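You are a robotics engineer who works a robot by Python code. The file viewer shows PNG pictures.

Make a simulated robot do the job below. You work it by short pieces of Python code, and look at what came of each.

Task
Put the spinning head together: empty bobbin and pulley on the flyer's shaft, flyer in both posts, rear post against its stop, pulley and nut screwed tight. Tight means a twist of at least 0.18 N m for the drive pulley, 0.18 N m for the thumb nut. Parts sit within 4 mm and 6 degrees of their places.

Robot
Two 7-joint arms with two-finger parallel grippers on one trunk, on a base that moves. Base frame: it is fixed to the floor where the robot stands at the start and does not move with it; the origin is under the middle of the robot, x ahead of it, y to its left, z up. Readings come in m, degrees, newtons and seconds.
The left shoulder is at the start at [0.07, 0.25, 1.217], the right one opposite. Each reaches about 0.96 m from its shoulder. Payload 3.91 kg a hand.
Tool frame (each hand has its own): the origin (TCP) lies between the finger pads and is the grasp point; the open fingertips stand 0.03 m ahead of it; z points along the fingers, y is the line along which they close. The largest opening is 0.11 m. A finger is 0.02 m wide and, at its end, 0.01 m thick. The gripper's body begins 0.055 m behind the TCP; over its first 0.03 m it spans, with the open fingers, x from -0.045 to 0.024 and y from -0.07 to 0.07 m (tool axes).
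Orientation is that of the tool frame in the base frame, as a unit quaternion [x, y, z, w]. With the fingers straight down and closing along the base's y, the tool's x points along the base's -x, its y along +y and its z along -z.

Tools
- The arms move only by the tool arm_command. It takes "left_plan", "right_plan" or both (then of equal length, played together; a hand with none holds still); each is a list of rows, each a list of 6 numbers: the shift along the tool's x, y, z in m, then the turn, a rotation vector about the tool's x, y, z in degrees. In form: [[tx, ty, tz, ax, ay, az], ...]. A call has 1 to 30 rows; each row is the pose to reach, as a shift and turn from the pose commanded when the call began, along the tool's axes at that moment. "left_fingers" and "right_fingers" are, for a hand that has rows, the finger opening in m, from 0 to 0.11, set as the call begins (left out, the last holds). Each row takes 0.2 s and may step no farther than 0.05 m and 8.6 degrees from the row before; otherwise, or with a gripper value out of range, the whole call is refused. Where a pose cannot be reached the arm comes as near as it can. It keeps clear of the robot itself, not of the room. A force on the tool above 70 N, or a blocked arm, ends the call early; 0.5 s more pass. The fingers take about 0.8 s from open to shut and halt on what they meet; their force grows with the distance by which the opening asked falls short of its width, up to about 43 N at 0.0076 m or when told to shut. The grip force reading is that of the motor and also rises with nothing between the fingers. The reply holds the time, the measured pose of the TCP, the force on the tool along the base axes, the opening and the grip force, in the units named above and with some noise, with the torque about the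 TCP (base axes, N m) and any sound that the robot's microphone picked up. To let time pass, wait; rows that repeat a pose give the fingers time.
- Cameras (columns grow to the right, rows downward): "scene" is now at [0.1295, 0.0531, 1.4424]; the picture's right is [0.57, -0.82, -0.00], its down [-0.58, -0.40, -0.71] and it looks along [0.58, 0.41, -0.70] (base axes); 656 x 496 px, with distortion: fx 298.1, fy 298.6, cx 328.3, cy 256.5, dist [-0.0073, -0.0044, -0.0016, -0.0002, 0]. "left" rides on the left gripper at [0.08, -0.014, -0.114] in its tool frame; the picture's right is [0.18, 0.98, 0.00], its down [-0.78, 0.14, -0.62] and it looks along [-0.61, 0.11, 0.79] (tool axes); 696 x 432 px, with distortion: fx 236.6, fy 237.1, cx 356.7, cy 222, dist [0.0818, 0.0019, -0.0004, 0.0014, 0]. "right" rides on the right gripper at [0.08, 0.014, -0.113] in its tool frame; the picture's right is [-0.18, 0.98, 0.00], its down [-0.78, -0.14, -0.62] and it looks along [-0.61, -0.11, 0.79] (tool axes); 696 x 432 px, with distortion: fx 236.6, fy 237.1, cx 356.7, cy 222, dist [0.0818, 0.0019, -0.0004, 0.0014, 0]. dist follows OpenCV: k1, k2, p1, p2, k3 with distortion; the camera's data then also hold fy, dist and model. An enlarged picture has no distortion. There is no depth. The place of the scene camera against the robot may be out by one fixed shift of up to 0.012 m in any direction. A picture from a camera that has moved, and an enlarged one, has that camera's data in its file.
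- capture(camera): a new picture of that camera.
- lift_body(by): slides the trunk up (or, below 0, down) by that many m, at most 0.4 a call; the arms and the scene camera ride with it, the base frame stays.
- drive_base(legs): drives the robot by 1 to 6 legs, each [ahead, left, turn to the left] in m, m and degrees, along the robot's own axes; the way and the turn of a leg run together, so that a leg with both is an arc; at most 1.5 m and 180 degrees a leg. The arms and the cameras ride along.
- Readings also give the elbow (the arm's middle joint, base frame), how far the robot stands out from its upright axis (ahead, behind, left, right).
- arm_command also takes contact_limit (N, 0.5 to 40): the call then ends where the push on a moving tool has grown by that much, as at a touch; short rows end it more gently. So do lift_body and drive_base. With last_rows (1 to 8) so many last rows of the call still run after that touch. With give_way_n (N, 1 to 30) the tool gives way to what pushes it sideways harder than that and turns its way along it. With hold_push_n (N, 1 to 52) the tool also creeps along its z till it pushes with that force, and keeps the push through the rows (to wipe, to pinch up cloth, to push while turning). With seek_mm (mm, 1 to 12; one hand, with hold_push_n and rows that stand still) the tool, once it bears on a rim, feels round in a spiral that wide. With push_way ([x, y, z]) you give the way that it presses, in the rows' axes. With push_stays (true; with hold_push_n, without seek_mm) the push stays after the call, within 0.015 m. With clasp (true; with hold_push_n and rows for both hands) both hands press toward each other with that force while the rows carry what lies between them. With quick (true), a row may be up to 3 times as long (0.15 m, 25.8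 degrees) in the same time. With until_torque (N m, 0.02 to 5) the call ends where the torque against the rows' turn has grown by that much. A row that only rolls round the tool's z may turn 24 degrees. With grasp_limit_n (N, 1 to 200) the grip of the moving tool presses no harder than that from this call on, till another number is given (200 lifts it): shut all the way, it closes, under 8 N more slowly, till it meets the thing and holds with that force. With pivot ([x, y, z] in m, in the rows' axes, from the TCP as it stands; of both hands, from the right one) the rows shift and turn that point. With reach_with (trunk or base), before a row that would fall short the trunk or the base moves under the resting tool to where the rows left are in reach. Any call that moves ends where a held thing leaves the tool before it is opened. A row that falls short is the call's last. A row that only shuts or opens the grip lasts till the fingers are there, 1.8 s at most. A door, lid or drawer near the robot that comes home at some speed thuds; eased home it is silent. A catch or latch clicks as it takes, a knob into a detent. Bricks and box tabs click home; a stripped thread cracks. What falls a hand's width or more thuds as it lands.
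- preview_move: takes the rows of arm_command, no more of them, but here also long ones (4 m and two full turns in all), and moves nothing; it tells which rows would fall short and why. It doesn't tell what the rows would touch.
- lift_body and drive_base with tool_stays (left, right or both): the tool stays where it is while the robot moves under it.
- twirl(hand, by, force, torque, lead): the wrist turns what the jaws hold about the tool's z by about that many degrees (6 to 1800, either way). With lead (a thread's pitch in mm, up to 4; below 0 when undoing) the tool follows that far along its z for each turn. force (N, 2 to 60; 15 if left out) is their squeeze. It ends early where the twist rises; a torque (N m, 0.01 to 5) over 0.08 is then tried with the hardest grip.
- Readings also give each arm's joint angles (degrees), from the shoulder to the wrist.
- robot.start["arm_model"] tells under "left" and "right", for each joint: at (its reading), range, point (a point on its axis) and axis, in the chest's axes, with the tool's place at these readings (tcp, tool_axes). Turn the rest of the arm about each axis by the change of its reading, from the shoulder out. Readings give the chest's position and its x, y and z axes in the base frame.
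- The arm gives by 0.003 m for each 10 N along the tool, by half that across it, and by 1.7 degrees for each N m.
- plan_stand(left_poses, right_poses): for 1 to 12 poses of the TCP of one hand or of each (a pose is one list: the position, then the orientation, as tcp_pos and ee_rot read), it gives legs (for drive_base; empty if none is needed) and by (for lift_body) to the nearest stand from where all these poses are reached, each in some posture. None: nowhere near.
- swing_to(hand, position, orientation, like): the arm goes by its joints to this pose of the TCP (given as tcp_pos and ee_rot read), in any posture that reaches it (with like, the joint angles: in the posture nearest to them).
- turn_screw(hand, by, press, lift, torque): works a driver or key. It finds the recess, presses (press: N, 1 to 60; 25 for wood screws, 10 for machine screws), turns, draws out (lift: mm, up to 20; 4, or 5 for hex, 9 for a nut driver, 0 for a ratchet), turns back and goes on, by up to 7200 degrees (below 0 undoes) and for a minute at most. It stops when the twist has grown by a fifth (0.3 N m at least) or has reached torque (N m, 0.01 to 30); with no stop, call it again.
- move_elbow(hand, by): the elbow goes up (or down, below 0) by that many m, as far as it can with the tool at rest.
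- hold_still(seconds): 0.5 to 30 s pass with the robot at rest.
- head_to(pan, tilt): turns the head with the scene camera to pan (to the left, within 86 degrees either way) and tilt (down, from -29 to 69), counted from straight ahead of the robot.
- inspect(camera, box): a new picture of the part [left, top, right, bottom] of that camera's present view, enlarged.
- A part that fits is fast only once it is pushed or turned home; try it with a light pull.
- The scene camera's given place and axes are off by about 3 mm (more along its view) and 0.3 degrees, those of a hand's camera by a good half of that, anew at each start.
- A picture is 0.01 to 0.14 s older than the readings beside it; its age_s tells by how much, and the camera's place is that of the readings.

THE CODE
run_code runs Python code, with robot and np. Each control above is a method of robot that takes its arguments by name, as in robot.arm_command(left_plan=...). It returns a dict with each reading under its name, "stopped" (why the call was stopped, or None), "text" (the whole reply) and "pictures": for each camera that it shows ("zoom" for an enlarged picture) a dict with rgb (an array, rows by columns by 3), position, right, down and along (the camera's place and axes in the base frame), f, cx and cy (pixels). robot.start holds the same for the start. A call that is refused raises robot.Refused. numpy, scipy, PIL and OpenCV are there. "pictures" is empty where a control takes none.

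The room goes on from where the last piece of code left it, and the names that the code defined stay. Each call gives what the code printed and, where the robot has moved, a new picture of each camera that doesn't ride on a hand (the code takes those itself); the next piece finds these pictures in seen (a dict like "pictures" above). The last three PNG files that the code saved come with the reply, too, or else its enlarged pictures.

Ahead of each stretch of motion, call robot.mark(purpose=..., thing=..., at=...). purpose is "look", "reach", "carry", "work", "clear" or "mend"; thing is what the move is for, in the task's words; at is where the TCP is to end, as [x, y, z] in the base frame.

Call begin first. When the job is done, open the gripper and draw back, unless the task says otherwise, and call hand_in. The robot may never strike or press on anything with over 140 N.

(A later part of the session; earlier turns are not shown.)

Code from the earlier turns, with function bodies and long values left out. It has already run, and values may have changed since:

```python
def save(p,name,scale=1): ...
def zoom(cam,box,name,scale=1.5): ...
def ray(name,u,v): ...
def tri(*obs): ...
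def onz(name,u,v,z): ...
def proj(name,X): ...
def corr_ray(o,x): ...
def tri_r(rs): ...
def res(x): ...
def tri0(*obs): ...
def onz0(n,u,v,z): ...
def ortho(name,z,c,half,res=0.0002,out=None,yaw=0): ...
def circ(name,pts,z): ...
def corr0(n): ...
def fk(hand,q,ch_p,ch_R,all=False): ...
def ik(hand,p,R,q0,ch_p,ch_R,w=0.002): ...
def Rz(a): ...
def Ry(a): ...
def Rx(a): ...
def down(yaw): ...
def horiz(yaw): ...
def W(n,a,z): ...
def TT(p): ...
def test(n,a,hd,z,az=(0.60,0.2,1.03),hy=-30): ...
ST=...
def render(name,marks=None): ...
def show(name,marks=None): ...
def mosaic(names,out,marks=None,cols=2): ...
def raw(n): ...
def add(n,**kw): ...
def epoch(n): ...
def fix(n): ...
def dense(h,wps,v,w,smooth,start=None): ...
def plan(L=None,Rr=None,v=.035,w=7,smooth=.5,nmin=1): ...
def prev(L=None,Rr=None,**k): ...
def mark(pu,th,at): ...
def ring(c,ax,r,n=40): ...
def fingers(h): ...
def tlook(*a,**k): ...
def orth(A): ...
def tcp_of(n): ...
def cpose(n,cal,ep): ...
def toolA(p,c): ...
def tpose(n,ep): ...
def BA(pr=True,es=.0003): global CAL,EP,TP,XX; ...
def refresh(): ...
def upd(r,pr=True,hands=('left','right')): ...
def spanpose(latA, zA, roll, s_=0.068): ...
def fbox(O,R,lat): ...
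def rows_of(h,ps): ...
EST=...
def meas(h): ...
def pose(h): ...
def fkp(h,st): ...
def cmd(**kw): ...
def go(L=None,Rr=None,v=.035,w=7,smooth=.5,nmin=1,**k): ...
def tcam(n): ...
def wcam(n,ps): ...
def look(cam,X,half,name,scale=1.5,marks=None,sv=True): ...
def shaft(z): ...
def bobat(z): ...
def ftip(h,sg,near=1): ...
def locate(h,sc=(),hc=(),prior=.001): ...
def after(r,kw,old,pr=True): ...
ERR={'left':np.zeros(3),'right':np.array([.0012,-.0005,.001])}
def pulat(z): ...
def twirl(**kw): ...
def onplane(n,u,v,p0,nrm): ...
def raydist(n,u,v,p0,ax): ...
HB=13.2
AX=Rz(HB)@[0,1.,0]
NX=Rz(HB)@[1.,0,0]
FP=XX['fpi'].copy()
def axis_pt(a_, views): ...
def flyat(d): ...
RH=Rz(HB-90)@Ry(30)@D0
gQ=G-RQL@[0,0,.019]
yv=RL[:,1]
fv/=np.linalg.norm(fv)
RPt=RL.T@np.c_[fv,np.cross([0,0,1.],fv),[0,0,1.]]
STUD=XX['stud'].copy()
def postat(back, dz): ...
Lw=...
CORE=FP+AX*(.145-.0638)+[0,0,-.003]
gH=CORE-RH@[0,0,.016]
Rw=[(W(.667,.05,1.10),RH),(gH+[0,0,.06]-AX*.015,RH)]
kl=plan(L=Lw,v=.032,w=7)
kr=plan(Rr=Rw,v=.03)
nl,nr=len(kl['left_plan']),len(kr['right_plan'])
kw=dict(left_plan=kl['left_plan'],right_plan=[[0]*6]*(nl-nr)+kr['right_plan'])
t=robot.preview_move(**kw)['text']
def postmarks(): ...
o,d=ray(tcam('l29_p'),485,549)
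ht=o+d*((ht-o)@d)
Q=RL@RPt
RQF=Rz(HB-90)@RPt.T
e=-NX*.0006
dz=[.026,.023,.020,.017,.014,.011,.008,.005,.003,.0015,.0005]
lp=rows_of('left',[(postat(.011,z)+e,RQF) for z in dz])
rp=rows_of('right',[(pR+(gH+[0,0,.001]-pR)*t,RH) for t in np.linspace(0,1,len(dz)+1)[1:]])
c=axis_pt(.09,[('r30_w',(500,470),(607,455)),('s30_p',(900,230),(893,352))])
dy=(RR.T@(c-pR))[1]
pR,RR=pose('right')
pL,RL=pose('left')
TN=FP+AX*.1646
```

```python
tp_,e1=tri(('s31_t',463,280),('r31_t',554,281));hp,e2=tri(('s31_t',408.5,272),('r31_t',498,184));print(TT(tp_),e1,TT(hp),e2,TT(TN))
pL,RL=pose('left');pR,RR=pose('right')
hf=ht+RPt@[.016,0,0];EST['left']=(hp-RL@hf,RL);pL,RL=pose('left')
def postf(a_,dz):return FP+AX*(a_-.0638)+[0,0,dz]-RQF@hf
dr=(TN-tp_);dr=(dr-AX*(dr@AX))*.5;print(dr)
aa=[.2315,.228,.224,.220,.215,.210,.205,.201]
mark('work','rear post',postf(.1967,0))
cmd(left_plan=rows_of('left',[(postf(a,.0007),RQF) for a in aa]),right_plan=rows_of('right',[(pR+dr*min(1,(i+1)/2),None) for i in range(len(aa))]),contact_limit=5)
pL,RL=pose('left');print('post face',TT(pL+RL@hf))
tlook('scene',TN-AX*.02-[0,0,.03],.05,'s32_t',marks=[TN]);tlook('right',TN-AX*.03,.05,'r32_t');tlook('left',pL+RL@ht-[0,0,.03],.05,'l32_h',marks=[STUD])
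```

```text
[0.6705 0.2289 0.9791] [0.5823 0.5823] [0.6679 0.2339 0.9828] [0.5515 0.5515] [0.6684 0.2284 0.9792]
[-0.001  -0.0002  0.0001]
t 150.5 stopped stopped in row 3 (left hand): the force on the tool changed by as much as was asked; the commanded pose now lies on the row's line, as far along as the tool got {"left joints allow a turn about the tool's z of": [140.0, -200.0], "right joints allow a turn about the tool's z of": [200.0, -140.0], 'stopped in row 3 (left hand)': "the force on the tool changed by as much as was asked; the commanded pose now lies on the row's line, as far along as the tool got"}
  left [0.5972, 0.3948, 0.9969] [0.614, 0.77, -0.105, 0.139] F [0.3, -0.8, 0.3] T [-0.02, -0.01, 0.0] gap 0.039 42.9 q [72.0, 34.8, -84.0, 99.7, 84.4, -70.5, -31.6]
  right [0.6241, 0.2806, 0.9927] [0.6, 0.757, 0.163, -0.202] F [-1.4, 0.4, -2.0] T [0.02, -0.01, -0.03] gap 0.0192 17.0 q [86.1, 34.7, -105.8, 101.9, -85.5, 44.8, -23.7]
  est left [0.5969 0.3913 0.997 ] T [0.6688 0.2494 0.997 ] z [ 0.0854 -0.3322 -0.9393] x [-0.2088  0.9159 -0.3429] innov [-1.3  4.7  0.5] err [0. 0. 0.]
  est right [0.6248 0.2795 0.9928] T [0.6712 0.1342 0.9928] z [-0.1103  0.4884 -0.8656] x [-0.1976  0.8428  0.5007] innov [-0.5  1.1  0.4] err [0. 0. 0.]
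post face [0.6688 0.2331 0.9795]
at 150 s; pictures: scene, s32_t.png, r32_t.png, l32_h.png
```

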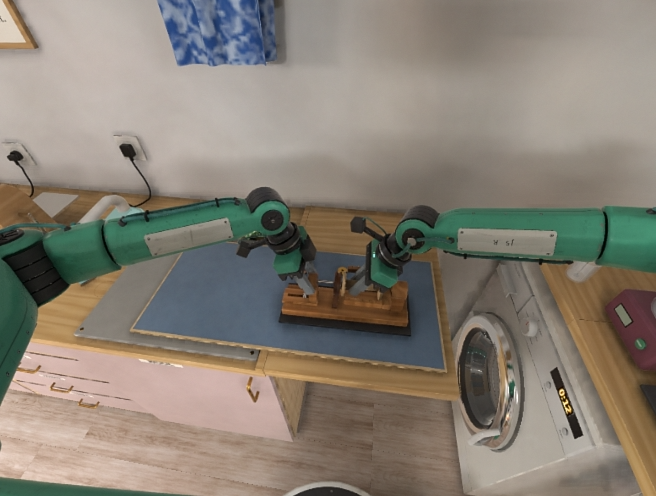

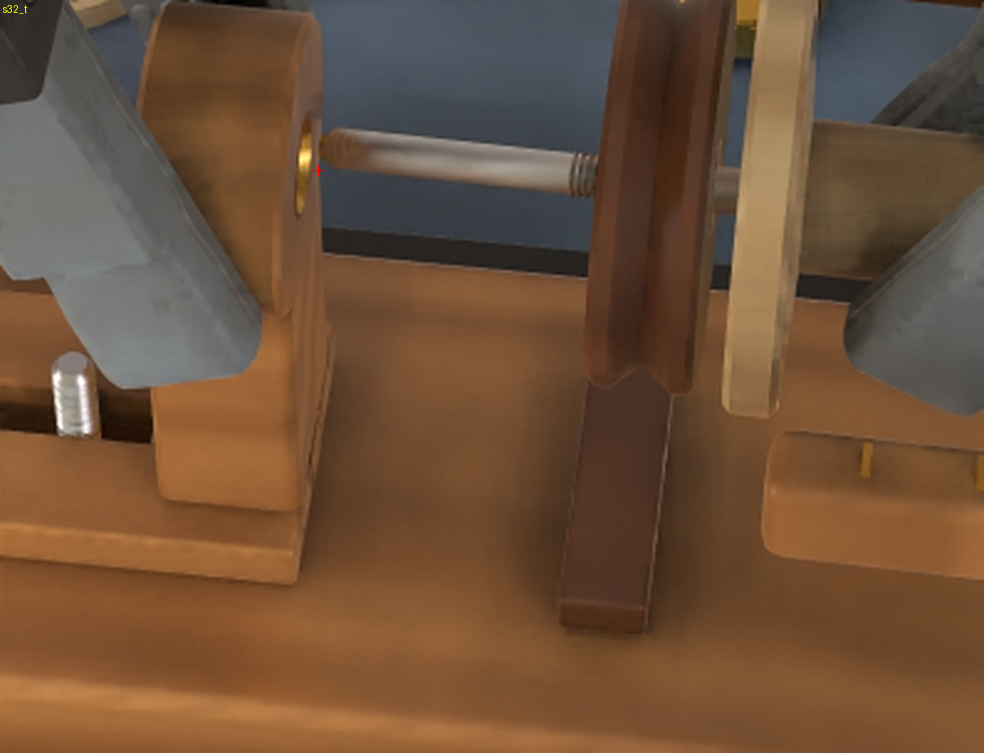

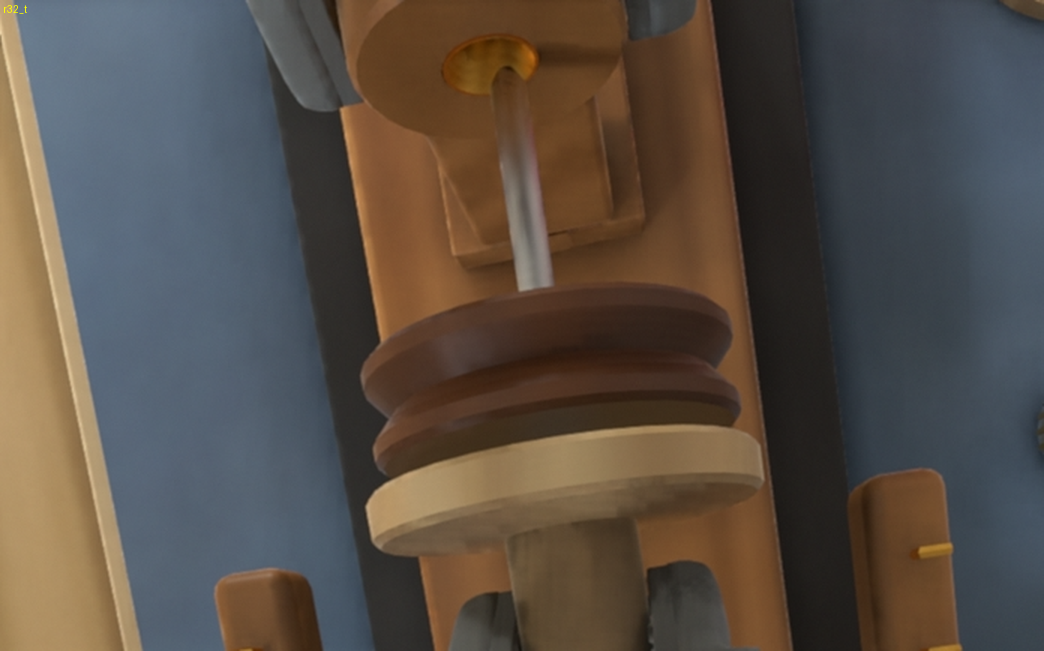

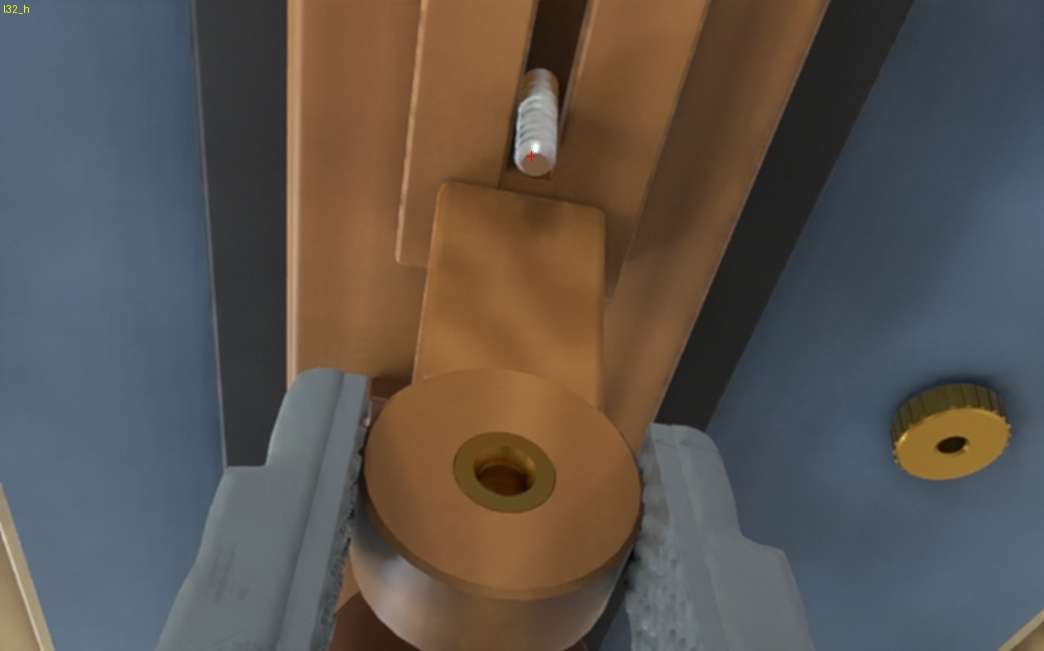

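```python
hp=onplane('s32_t',303.5,166,FP,NX);print(TT(hp))
pL,RL=pose('left');pR,RR=pose('right')
ds=[.001,.004,.008,.012,.017,.022,.027,.031]
mark('work','rear post',pL-AX*.034)
cmd(left_plan=rows_of('left',[(pL-AX*d+[0,0,.0007],None) for d in ds]),right_plan=rows_of('right',[(pR-NX*.0013-[0,0,.0003],None) for d in ds]),contact_limit=6)
pL,RL=pose('left');print('post face',TT(pL+RL@hf))
tlook('scene',TN-AX*.02-[0,0,.03],.05,'s33_t',marks=[TN]);tlook('right',TN-AX*.03,.05,'r33_t');tlook('left',pL+RL@ht-[0,0,.03],.06,'l33_h',marks=[STUD])
```

```text
[0.6684 0.2303 0.9798]
t 152.6 stopped None {"left joints allow a turn about the tool's z of": [140.0, -200.0], "right joints allow a turn about the tool's z of": [200.0, -140.0]}
  left [0.6041, 0.3634, 0.9982] [0.613, 0.771, -0.104, 0.139] F [-1.4, -0.7, 0.1] T [-0.03, 0.05, -0.04] gap 0.039 42.6 q [72.1, 31.0, -84.1, 98.5, 83.2, -70.8, -28.8]
  right [0.6245, 0.2803, 0.9931] [0.6, 0.757, 0.163, -0.201] F [-0.2, 0.1, -1.7] T [-0.06, 0.0, 0.03] gap 0.0192 16.2 q [86.1, 34.5, -105.8, 102.0, -85.7, 44.8, -23.5]
  est left [0.604  0.3625 0.9982] T [0.6693 0.2197 0.9982] z [ 0.0855 -0.3308 -0.9398] x [-0.2088  0.9164 -0.3415] innov [-1.1  2.   0.9] err [-0.   1.1  0.3]
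  est right [0.6238 0.2807 0.9928] T [0.6705 0.1355 0.9928] z [-0.1088  0.4872 -0.8665] x [-0.1992  0.8433  0.4992] innov [ 1.2 -0.7  0.1] err [0.2 1.2 0.3]
post face [0.6693 0.2035 0.9806]
at 153 s; pictures: scene, s33_t.png, r33_t.png, l33_h.png
```

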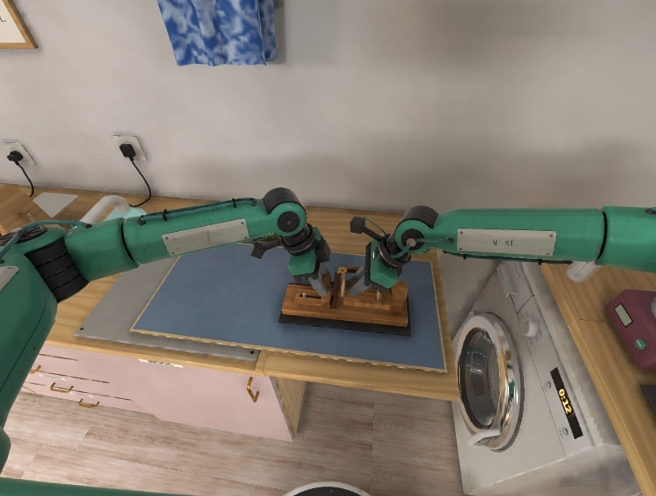

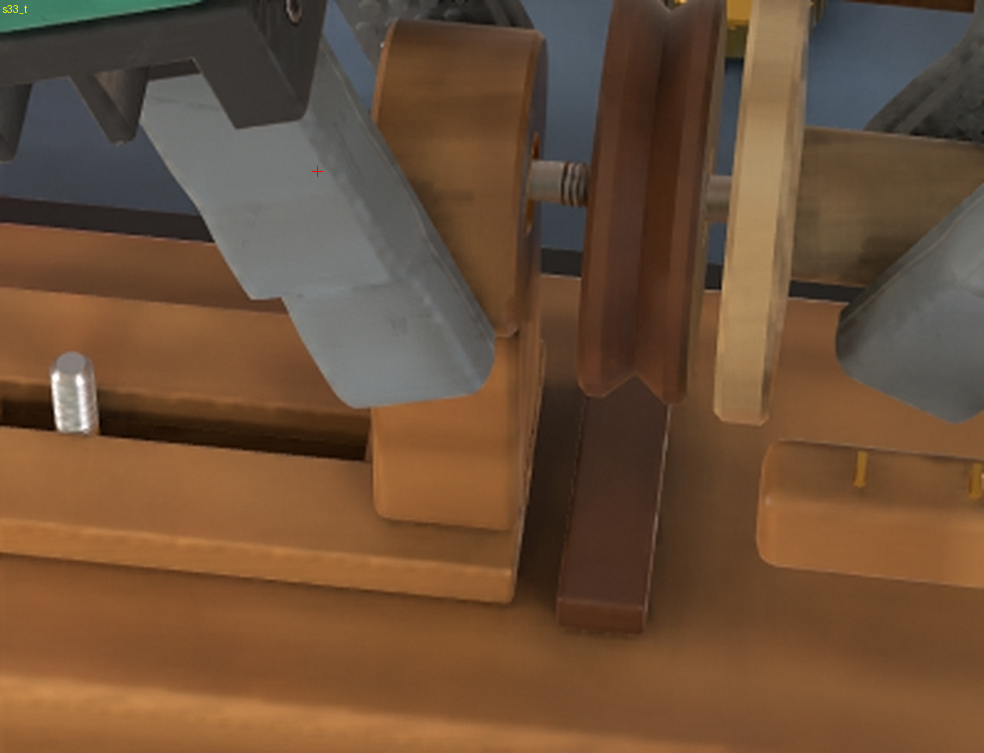

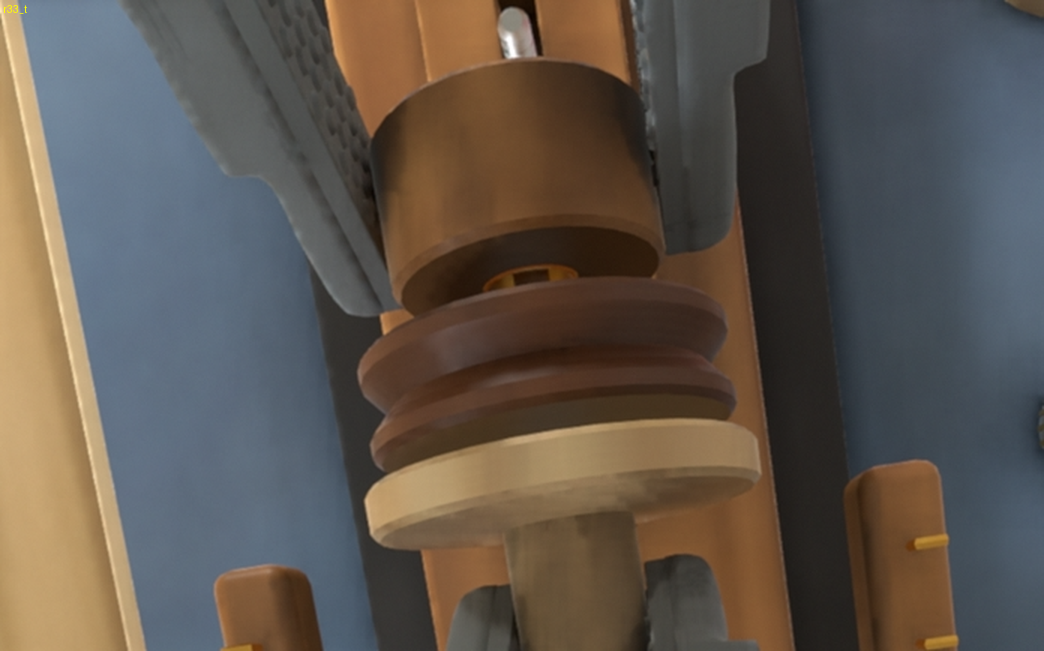

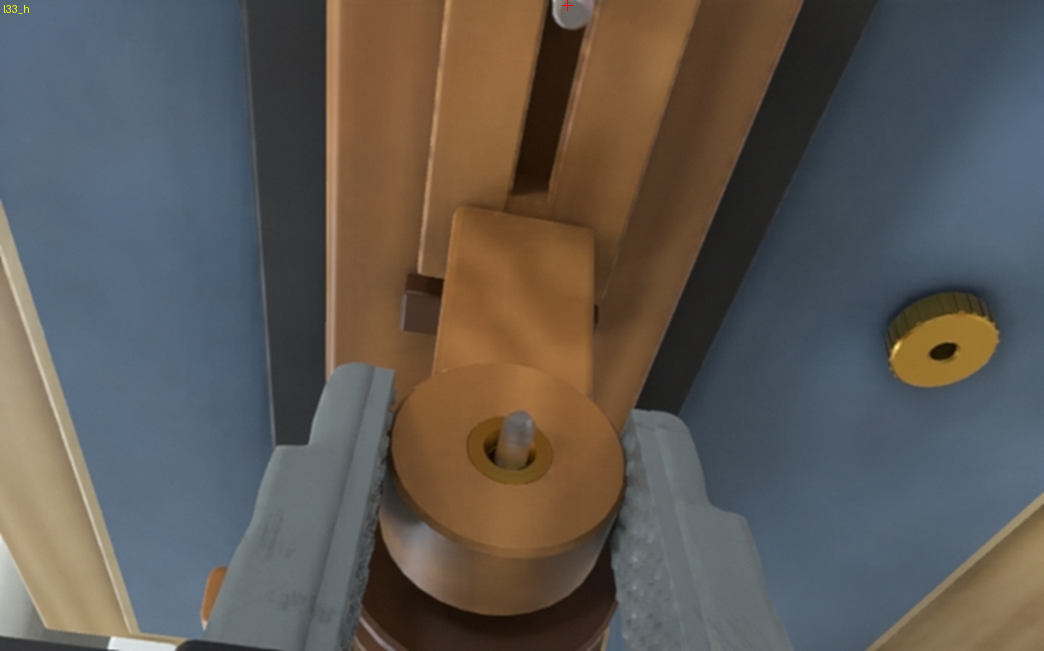

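```python
pL,RL=pose('left')
ds=[.001,.0025,.004,.005,.006,.007,.008,.009]
mark('work','rear post',pL-AX*.0065)
cmd(left_plan=rows_of('left',[(pL-AX*d-NX*.0006-[0,0,.0003],None) for d in ds]),right_plan=[[0]*6]*len(ds),right_fingers=.04,contact_limit=3.5)
pL,RL=pose('left');print('post face',TT(pL+RL@hf))
tlook('scene',TN-AX*.02-[0,0,.03],.05,'s34_t',marks=[TN]);tlook('left',pL+RL@ht-[0,0,.03],.06,'l34_h',marks=[STUD,TN])
```

```text
t 154.4 stopped stopped in row 7 (left hand): the force on the tool changed by as much as was asked; the commanded pose now lies on the row's line, as far along as the tool got {"left joints allow a turn about the tool's z of": [140.0, -200.0], "right joints allow a turn about the tool's z of": [200.0, -140.0], 'stopped in row 7 (left hand)': "the force on the tool changed by as much as was asked; the commanded pose now lies on the row's line, as far along as the tool got"}
  left [0.6057, 0.3575, 0.9976] [0.613, 0.77, -0.105, 0.139] F [-0.3, 0.8, 0.9] T [0.01, 0.07, 0.0] gap 0.039 42.5 q [72.1, 30.2, -84.1, 98.2, 83.0, -70.9, -28.3]
  right [0.6247, 0.2803, 0.9931] [0.6, 0.757, 0.162, -0.201] F [0.3, 0.6, 0.0] T [-0.01, 0.0, -0.03] gap 0.04 0.0 q [86.1, 34.5, -105.8, 101.9, -85.5, 44.8, -23.6]
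  est left [0.6049 0.357  0.998 ] T [0.669  0.2141 0.998 ] z [ 0.0848 -0.3318 -0.9395] x [-0.2095  0.9159 -0.3424] innov [-0.4  1.5 -0.8] err [0. 0. 0.]
  est right [0.6243 0.2805 0.9929] T [0.6709 0.1352 0.9929] z [-0.1099  0.4864 -0.8668] x [-0.1988  0.8437  0.4987] innov [ 0.7 -0.3 -0. ] err [0. 0. 0.]
post face [0.669  0.1978 0.9804]
at 154 s; pictures: scene, s34_t.png, l34_h.png
```

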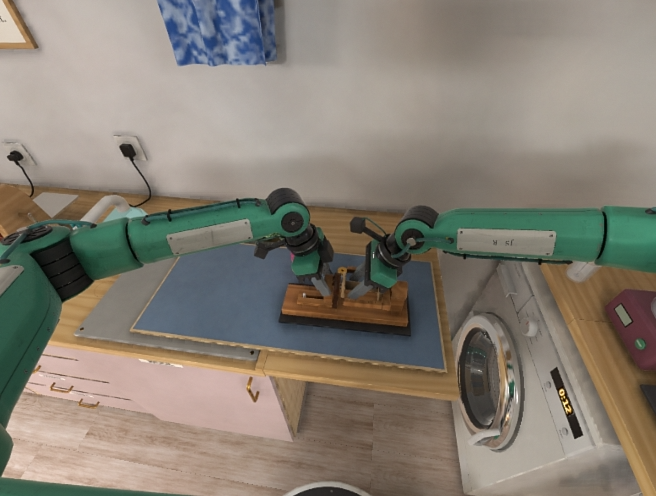

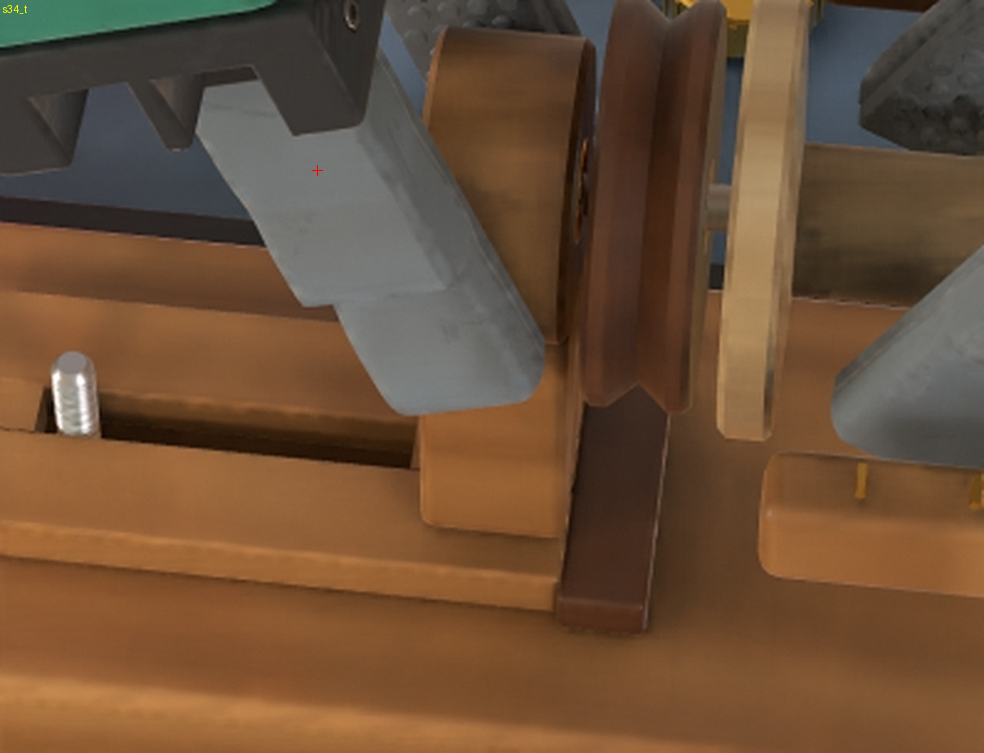

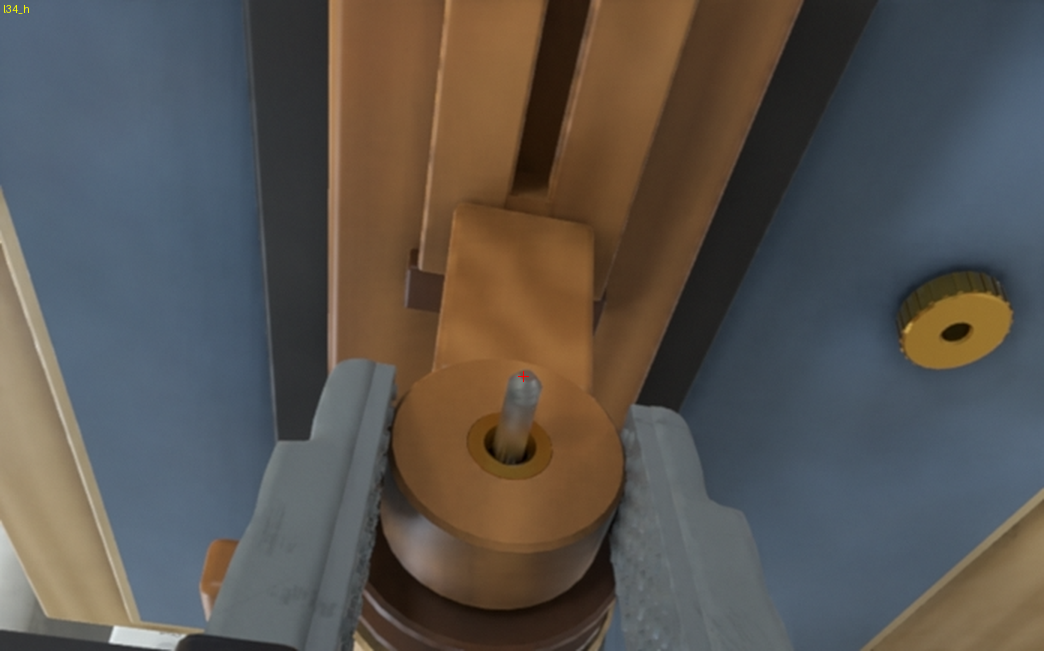

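```python
pL,RL=pose('left');pR,RR=pose('right')
mark('clear','rear post',pL-RL[:,2]*.07)
cmd(left_plan=[[0]*6],left_fingers=.05)
pL,RL=pose('left')
gN=np.r_[XX['nut'][:2],.9135];RN=down(70)
Lw=[(pL-RL[:,2]*.075,RL),(W(.75,.20,1.085),down(55)),(gN+[0,0,.13],RN),(gN+[0,0,.02],RN)]
Rw=[(pR+[0,0,.075]-AX*.02,RR),(W(.64,-.08,1.12),RR)]
kl=plan(L=Lw,v=.035,w=7.6);kr=plan(Rr=Rw,v=.035);nl,nr=len(kl['left_plan']),len(kr['right_plan']);print(nl,nr)
kw=dict(left_plan=kl['left_plan'],right_plan=kr['right_plan']+[kr['right_plan'][-1]]*(nl-nr))
t=robot.preview_move(**kw)['text'];print(t)
if 'every row' in t:
    mark('reach','thumb nut',gN)
    cmd(**kw)
    tlook('scene',FP+AX*.10-[0,0,.02],.115,'s35_w',marks=[TN,STUD]);tlook('left',XX['nut'],.04,'l35_n',marks=[XX['nut']]);tlook('scene',XX['nut']+[0,0,.02],.05,'s35_n',marks=[XX['nut']]+fingers('left'))
```

```text
t 155.0 stopped None {'left_mean force': [-0.27, 0.17, 0.23], 'right_mean force': [-0.17, 0.0, -0.16], "left joints allow a turn about the tool's z of": [140.0, -200.0]}
  left [0.6058, 0.3582, 0.9957] [0.614, 0.77, -0.105, 0.137] F [0.7, 0.1, 1.4] T [0.0, 0.0, 0.03] gap 0.0498 0.1 q [72.0, 30.2, -84.2, 98.1, 83.0, -70.9, -28.4]
  right [0.6248, 0.2801, 0.9931] [0.6, 0.757, 0.162, -0.201] F [-0.9, 0.1, -0.4] T [0.02, -0.01, 0.0] gap 0.04 0.1 q [86.1, 34.5, -105.8, 101.9, -85.5, 44.8, -23.6]
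  est left [0.6046 0.3576 0.9964] T [0.6688 0.2147 0.9964] z [ 0.0821 -0.3308 -0.9401] x [-0.2089  0.9166 -0.3408] innov [-0.3  0.4  0.6] err [-0.2  0.4 -1.3]
  est right [0.6244 0.2804 0.9929] T [0.671  0.1351 0.9929] z [-0.1099  0.4865 -0.8667] x [-0.1988  0.8436  0.4987] innov [ 0.5 -0.4 -0. ] err [0. 0. 0.]
26 10
every row is in reach
t 161.3 stopped None {"left joints allow a turn about the tool's z of": [280.0, -70.0], "right joints allow a turn about the tool's z of": [220.0, -130.0]}
  left [0.7266, 0.3501, 0.9344] [-0.574, 0.819, 0.003, 0.002] F [-0.8, 0.6, 0.4] T [0.01, -0.01, 0.03] gap 0.0498 0.1 q [72.1, 7.0, -86.0, 60.9, 73.2, -82.9, 107.3]
  right [0.6404, 0.0632, 1.1181] [0.601, 0.757, 0.162, -0.201] F [0.6, -0.6, -0.5] T [0.0, -0.04, 0.03] gap 0.04 0.1 q [97.0, 66.6, -100.7, 114.7, -69.0, 62.1, -44.5]
  est left [0.7264 0.3495 0.934 ] T [0.7858 0.1798 0.934 ] z [-0.0005  0.0058 -1.    ] x [-0.3415 -0.9399 -0.0053] innov [-0.5  0.1  0.2] err [-0.7 -0.4 -0.6]
  est right [0.6416 0.0627 1.1174] T [ 0.6395 -0.081   1.1174] z [-0.1102  0.4864 -0.8668] x [-0.1982  0.8438  0.4987] innov [-0.1 -0.4  0.7] err [-0.2 -0.9 -2.1]
at 161 s; pictures: scene, s35_w.png, l35_n.png, s35_n.png
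```

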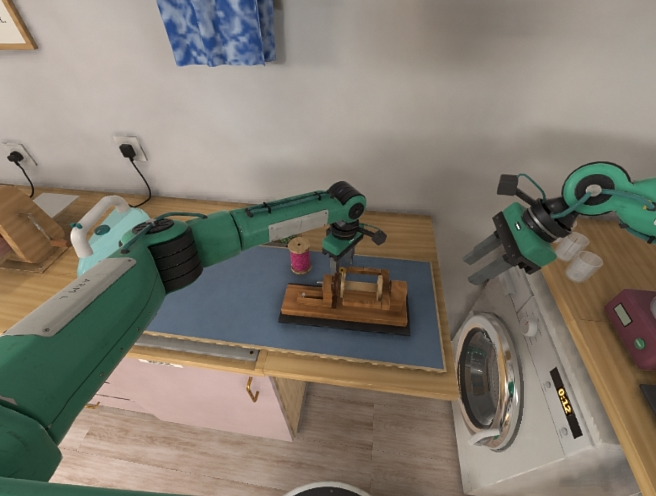

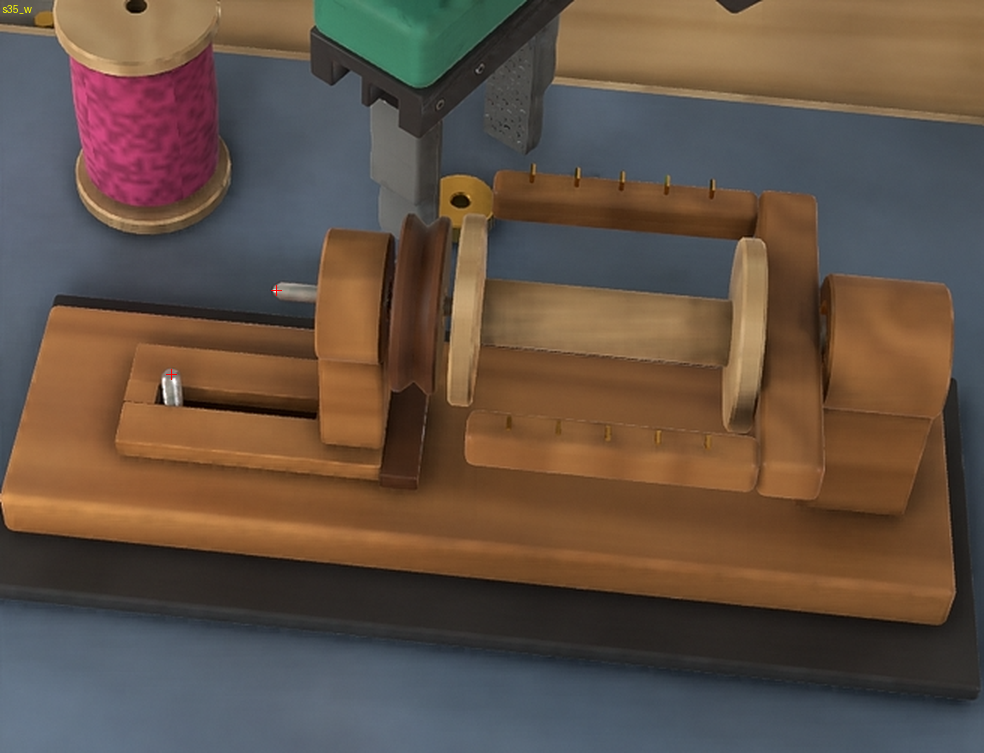

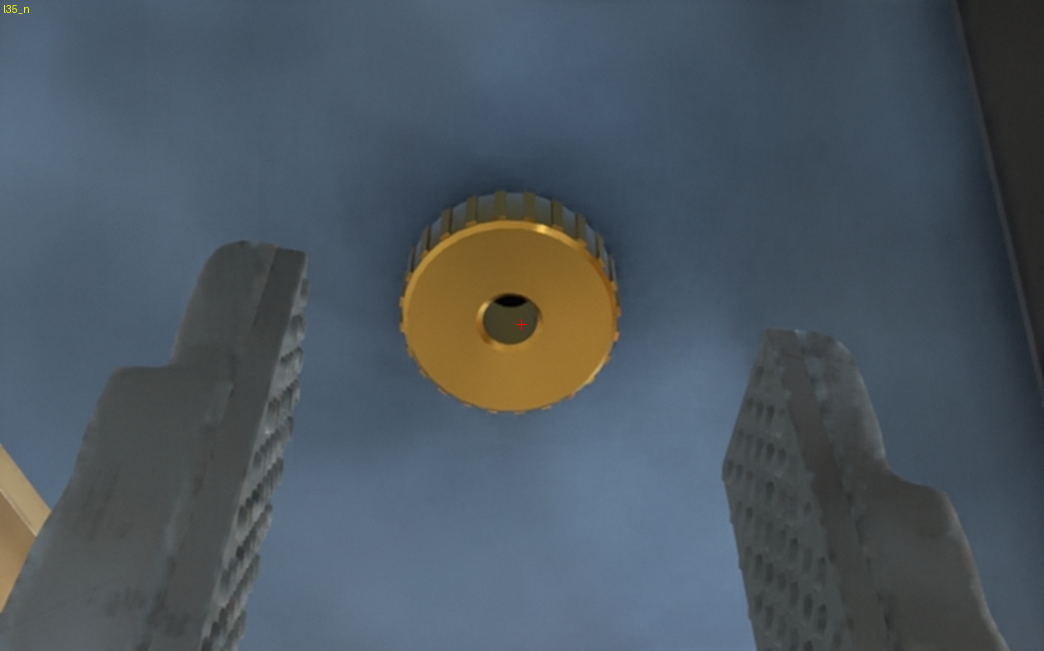

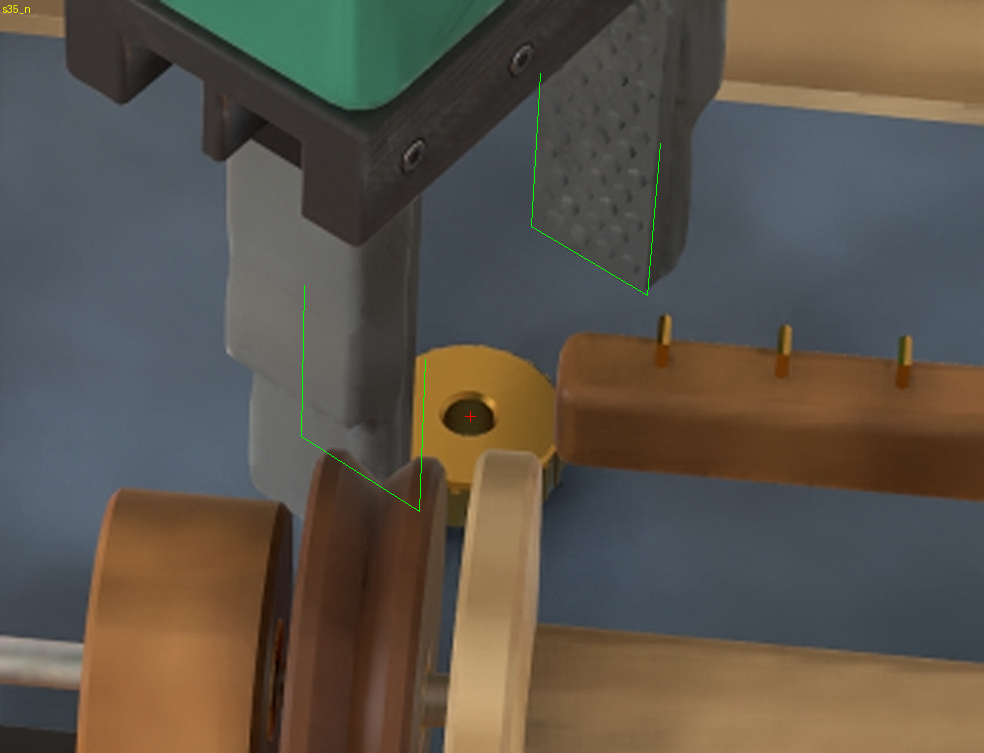

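```python
p0=pose('left')[0]
locate('left',[('s35_n',ftip('left',-1),(650,291)),('s35_n',np.array([TP[3],TP[5],TP[6]]),(414,156)),('s35_n',np.array([TP[3],TP[4],TP[6]]),(521,59))],[('l35_n',XX['nut'],(510,321))])
print(TT(pose('left')[0]-gN))
e=(pose('left')[0]-gN)*[.3,.3,0]
mark('reach','thumb nut',gN)
go(L=[(gN+e,RN)],v=.008,contact_limit=3,left_fingers=.04)
tlook('left',XX['nut'],.03,'l36_n',marks=[XX['nut'],pose('left')[0]+pose('left')[1]@[0,0,.021]]);tlook('scene',XX['nut']+[0,0,.02],.05,'s36_n',marks=[XX['nut']]+fingers('left'))
```

```text
locate left [0.7252 0.3496 0.9348] [-1.2  0.1  0.8]
[-0.0019 -0.0004  0.0213]
t 162.8 stopped None {"left joints allow a turn about the tool's z of": [270.0, -70.0]}
  left [0.7272, 0.3496, 0.911] [-0.573, 0.82, -0.001, -0.001] F [0.6, 0.2, -0.2] T [0.01, 0.0, 0.0] gap 0.0397 0.1 q [70.4, 6.2, -86.1, 58.3, 72.4, -81.1, 105.8]
  right [0.6404, 0.0632, 1.1182] [0.6, 0.757, 0.162, -0.201] F [-0.1, -0.5, 0.2] T [0.0, -0.02, -0.06] gap 0.04 0.0 q [97.0, 66.6, -100.7, 114.7, -69.0, 62.1, -44.5]
  est left [0.7274 0.3505 0.912 ] T [0.787  0.1807 0.912 ] z [-0.0009 -0.0034 -1.    ] x [-0.3432 -0.9393  0.0035] innov [ 0.4 -1.  -1.3] err [ 0.2  0.1 -1.7]
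  est right [0.6416 0.0627 1.1175] T [ 0.6395 -0.081   1.1175] z [-0.1103  0.4865 -0.8667] x [-0.1986  0.8437  0.4988] innov [-0.1 -0.2  0.3] err [-0.2 -0.9 -2.1]
at 163 s; pictures: scene, l36_n.png, s36_n.png
```

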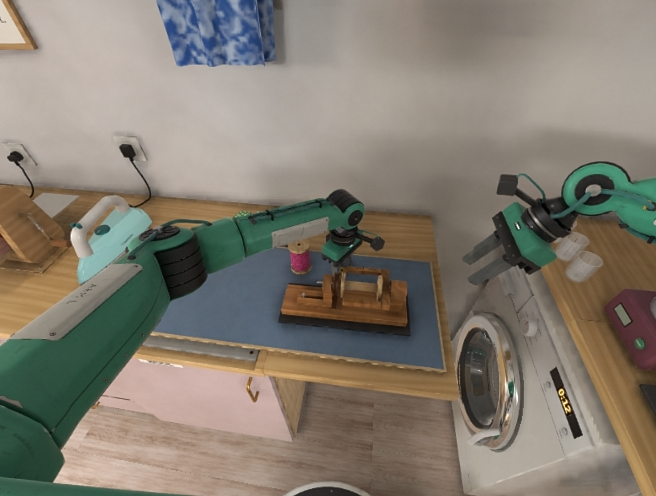

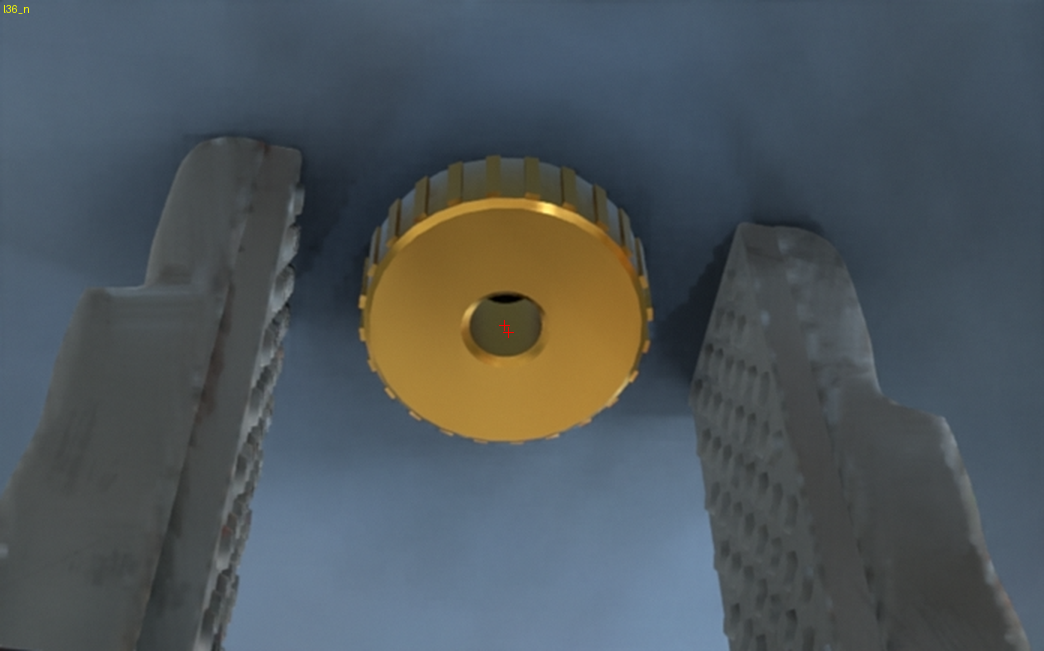

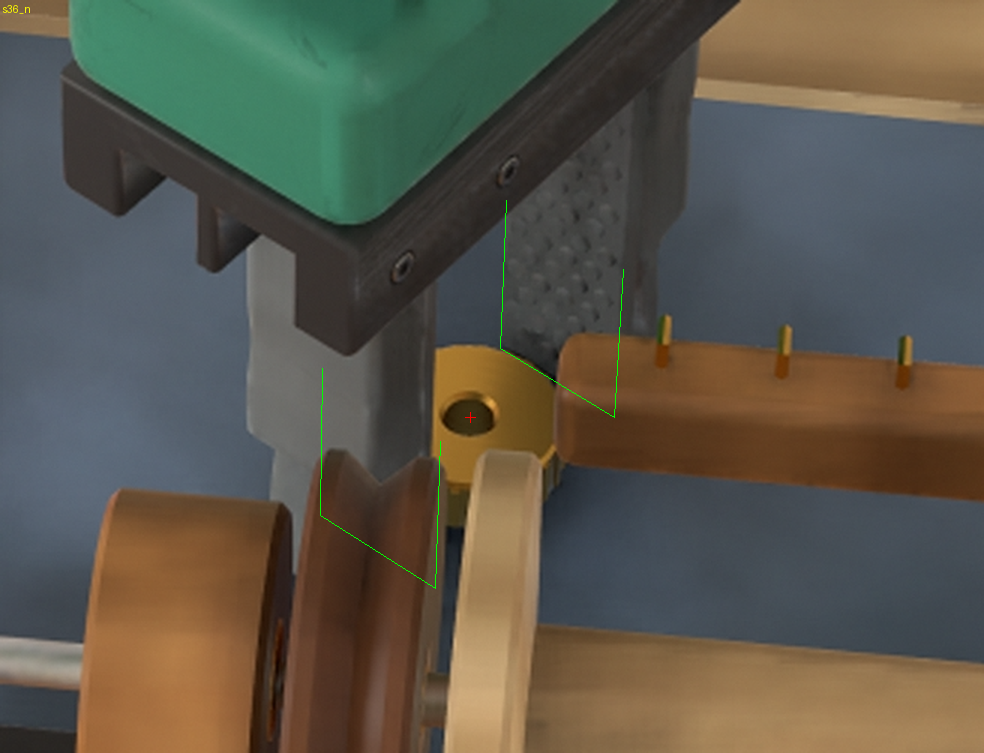

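```python
cmd(left_plan=[[0]*6],left_fingers=.021)
pL,RL=pose('left');RS=down(103)
tlook('left',XX['nut'],.03,'l37_n',scale=1,sv=False)
hv=np.r_[STUD[:2],STUD[2]+.030+.008]
mark('carry','thumb nut',hv-[0,0,.016])
go(L=[(pL+[0,0,.16],RL),(np.r_[STUD[:2],1.072],RS),(hv,RS)],v=.03,smooth=.45)
pL,RL=pose('left')
tlook('left',STUD+[0,0,.008],.035,'l38_n',marks=[STUD,STUD-[0,0,.013],pL+RL@[0,0,.021],TN]);tlook('scene',STUD+[0,0,.02],.04,'s38_n',marks=[STUD,pL+RL@[0,0,.021]]+fingers('left'));tlook('right',STUD+[0,0,.02],.05,'r38_n',marks=[STUD,pL+RL@[0,0,.021]])
```

```text
t 164.2 stopped None {'left_mean force': [-0.03, 0.0, 0.2], 'right_mean force': [-0.24, 0.14, -0.1], "left joints allow a turn about the tool's z of": [270.0, -70.0]}
  left [0.7281, 0.3516, 0.9096] [-0.574, 0.819, 0.0, 0.003] F [0.1, 0.4, -0.2] T [0.0, 0.01, 0.0] gap 0.0246 21.6 q [70.4, 6.4, -86.2, 58.6, 72.1, -80.9, 106.1]
  right [0.6404, 0.0631, 1.1181] [0.599, 0.757, 0.163, -0.201] F [-0.8, 0.0, 0.9] T [0.01, 0.0, 0.0] gap 0.04 0.1 q [97.0, 66.6, -100.7, 114.7, -69.0, 62.1, -44.5]
  est left [0.7277 0.352  0.9112] T [0.7876 0.182  0.9112] z [ 0.0053  0.0034 -1.    ] x [-0.3406 -0.9402 -0.005 ] innov [ 0.4  0.3 -1.3] err [ 0.4  1.2 -2. ]
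  est right [0.6416 0.0626 1.1175] T [ 0.6395 -0.0811  1.1175] z [-0.1101  0.4869 -0.8665] x [-0.1991  0.8433  0.4992] innov [-0.  -0.2  0.2] err [-0.2 -0.9 -2.1]
t 167.8 stopped None {"left joints allow a turn about the tool's z of": [320.0, -20.0]}
  left [0.593, 0.4067, 0.9713] [0.784, -0.621, 0.002, 0.004] F [-0.3, -0.6, -0.3] T [-0.03, 0.0, -0.01] gap 0.0246 20.8 q [70.1, 28.3, -83.4, 96.5, 72.5, -88.6, 153.7]
  right [0.6404, 0.0632, 1.1182] [0.599, 0.757, 0.163, -0.201] F [0.0, 0.0, -0.5] T [0.0, -0.01, -0.01] gap 0.04 0.1 q [97.1, 66.7, -100.7, 114.6, -68.9, 62.2, -44.6]
  est left [0.5923 0.4065 0.9712] T [0.6677 0.2652 0.9712] z [-0.0019 -0.009  -1.    ] x [ 0.2294 -0.9733  0.0084] innov [ 1.1 -0.4  0.6] err [-0.   2.1 -0.5]
  est right [0.6416 0.0626 1.1176] T [ 0.6395 -0.0811  1.1176] z [-0.11    0.4871 -0.8664] x [-0.1995  0.8431  0.4994] innov [-0.  -0.1  0.2] err [-0.2 -0.9 -2.1]
no view r38_n
at 168 s; pictures: scene, l38_n.png, s38_n.png
```

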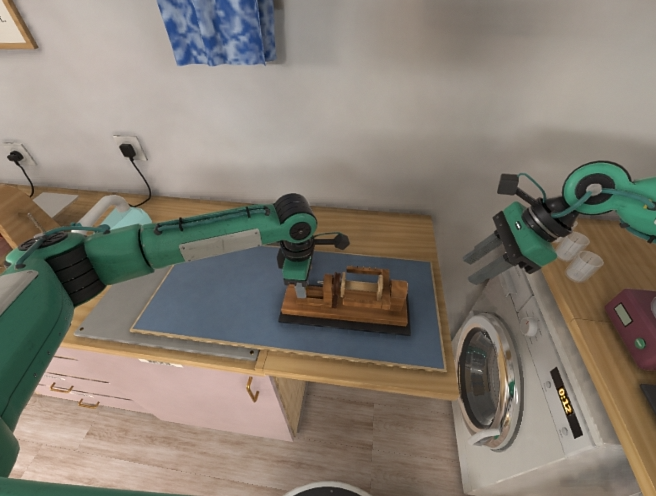

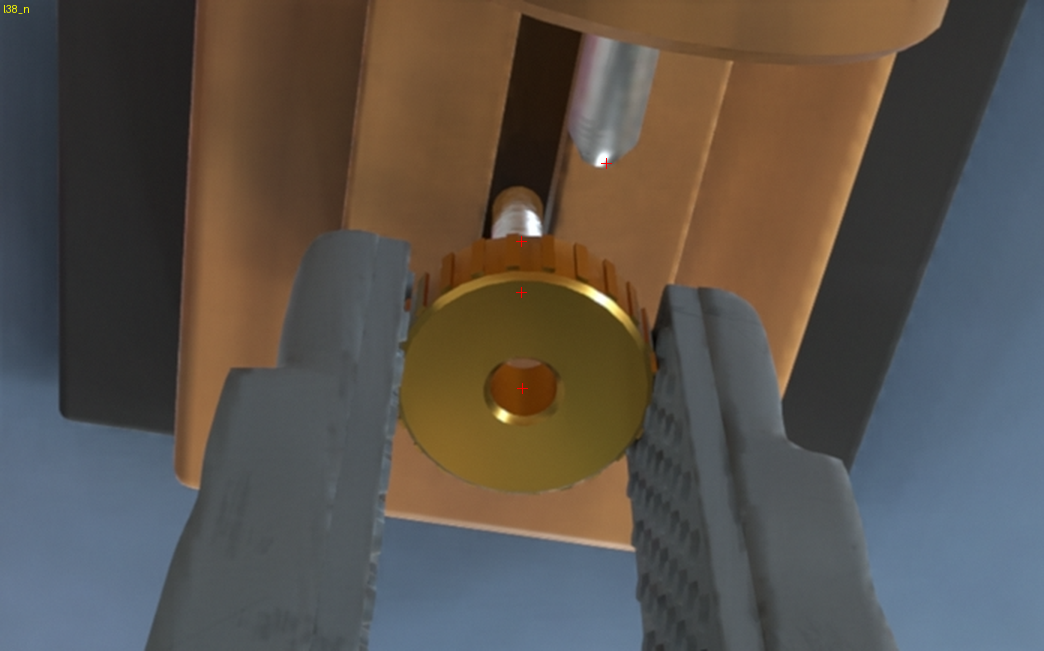

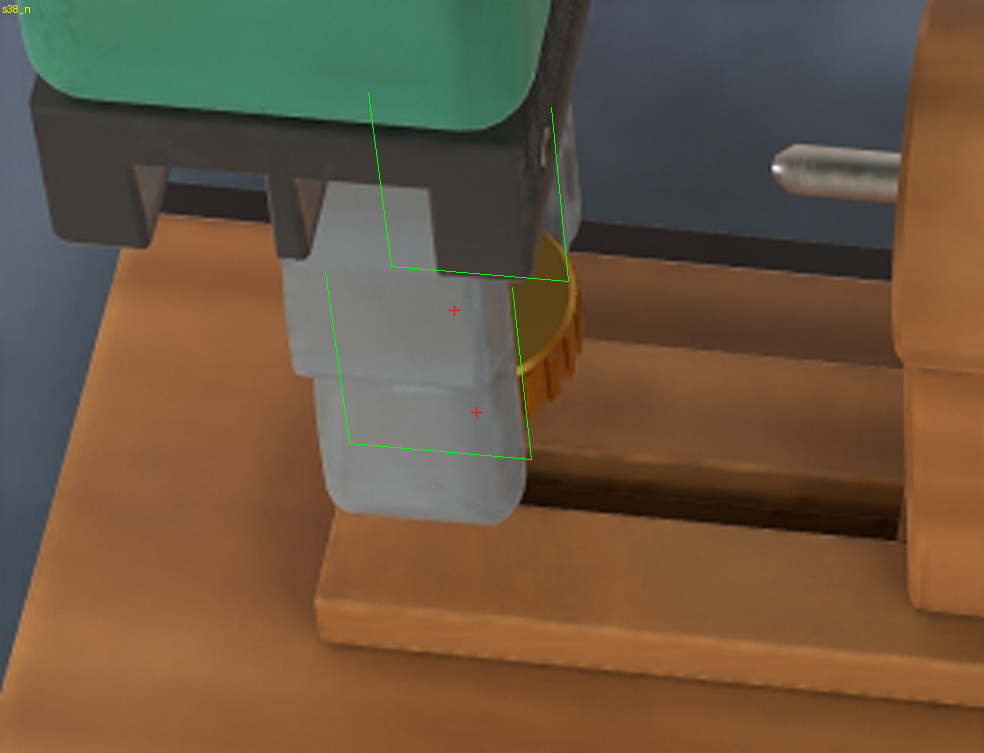

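```python
TN2=onplane('s38_n',772,168,FP,NX);print(TT(TN2))
locate('left',[('s38_n',np.array([TP[3],TP[5],TP[6]]),(546,148))],[('l38_n',TN2,(601,164)),('l38_n',np.r_[STUD[:2],.911],(517.5,208))])
for z in(.019,.020,.021):print(z,onz(tcam('l38_n'),524,391,z),circ(tcam('l38_n'),[(400,385),(652,385),(525,493),(440,465),(612,463)],z)[:2])
q=tcam('l38_n')
for uv in[(282,340),(232,368),(196,510),(146,650)]:
    x=onplane(q,*uv,np.array([.009,0,0]),np.array([1.,0,0]));print('finger',x,-x[1]-ST['left_finger_gap']/2)
pL,RL=pose('left');nb=np.array([.0003,0,.030]);print(TT(pL+RL@nb),TT(STUD))
zs=[.937,.934,.932,.930,.928,.926,.924,.923,.922,.921]
e=(pL+RL@nb-STUD)*[.25,.25,0]
mark('carry','thumb nut',np.r_[STUD[:2],.953])
cmd(left_plan=rows_of('left',[(np.r_[STUD[:2],z]+e-RS@nb,RS) for z in zs]),contact_limit=3)
pL,RL=pose('left');print('nut bottom',TT(pL+RL@nb))
tlook('left',STUD+[0,0,.008],.035,'l39_n',marks=[STUD,pL+RL@[0,0,.02],TN2]);tlook('scene',STUD+[0,0,.02],.04,'s39_n',marks=[STUD]+fingers('left'))
```

```text
[0.6684 0.2292 0.9792]
locate left [0.5921 0.4065 0.9726] [-0.2 -0.   1.4]
0.019 [ 0.001 -0.     0.019] (array([0.0011, 0.0001]), np.float64(0.025195717632675974))
0.02 [0.0004 0.0001 0.02  ] (array([0.0005, 0.0002]), np.float64(0.025387184332074212))
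0.021 [-0.0002  0.0002  0.021 ] (array([-0.0001,  0.0004]), np.float64(0.025578651031472447))
finger [ 0.009  -0.0235  0.008 ] 0.011176304223286119
finger [ 0.009  -0.027   0.0021] 0.014743555159861003
finger [ 0.009  -0.0267 -0.0187] 0.014350140949343905
finger [ 0.009  -0.0273 -0.0349] 0.014976812143177662
[0.6673 0.2646 0.9426] [0.6678 0.2637 0.9319]
t 169.6 stopped stopped in row 7 (left hand): the force on the tool changed by as much as was asked; the commanded pose now lies on the row's line, as far along as the tool got {"left joints allow a turn about the tool's z of": [320.0, -20.0], 'stopped in row 7 (left hand)': "the force on the tool changed by as much as was asked; the commanded pose now lies on the row's line, as far along as the tool got"}
  left [0.5945, 0.4061, 0.9596] [0.782, -0.623, -0.001, -0.002] F [-0.3, 0.4, -0.2] T [0.03, 0.02, 0.01] gap 0.0246 21.0 q [69.2, 27.7, -84.2, 95.7, 70.9, -87.8, 153.2]
  right [0.6403, 0.0634, 1.1182] [0.6, 0.757, 0.162, -0.202] F [0.1, 0.0, 0.8] T [0.0, -0.04, -0.02] gap 0.04 0.0 q [97.1, 66.7, -100.7, 114.6, -68.9, 62.2, -44.6]
  est left [0.5936 0.4053 0.9585] T [0.6686 0.2637 0.9585] z [ 0.0011  0.0041 -1.    ] x [ 0.2222 -0.975  -0.0037] innov [ 1.   1.  -0.1] err [0. 0. 0.]
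  est right [0.6415 0.0626 1.1176] T [ 0.6395 -0.081   1.1176] z [-0.1105  0.487  -0.8664] x [-0.1991  0.8432  0.4994] innov [-0.1  0.1  0.2] err [-0.2 -0.9 -2.1]
nut bottom [0.6687 0.2635 0.9285]
at 170 s; pictures: scene, l39_n.png, s39_n.png
```

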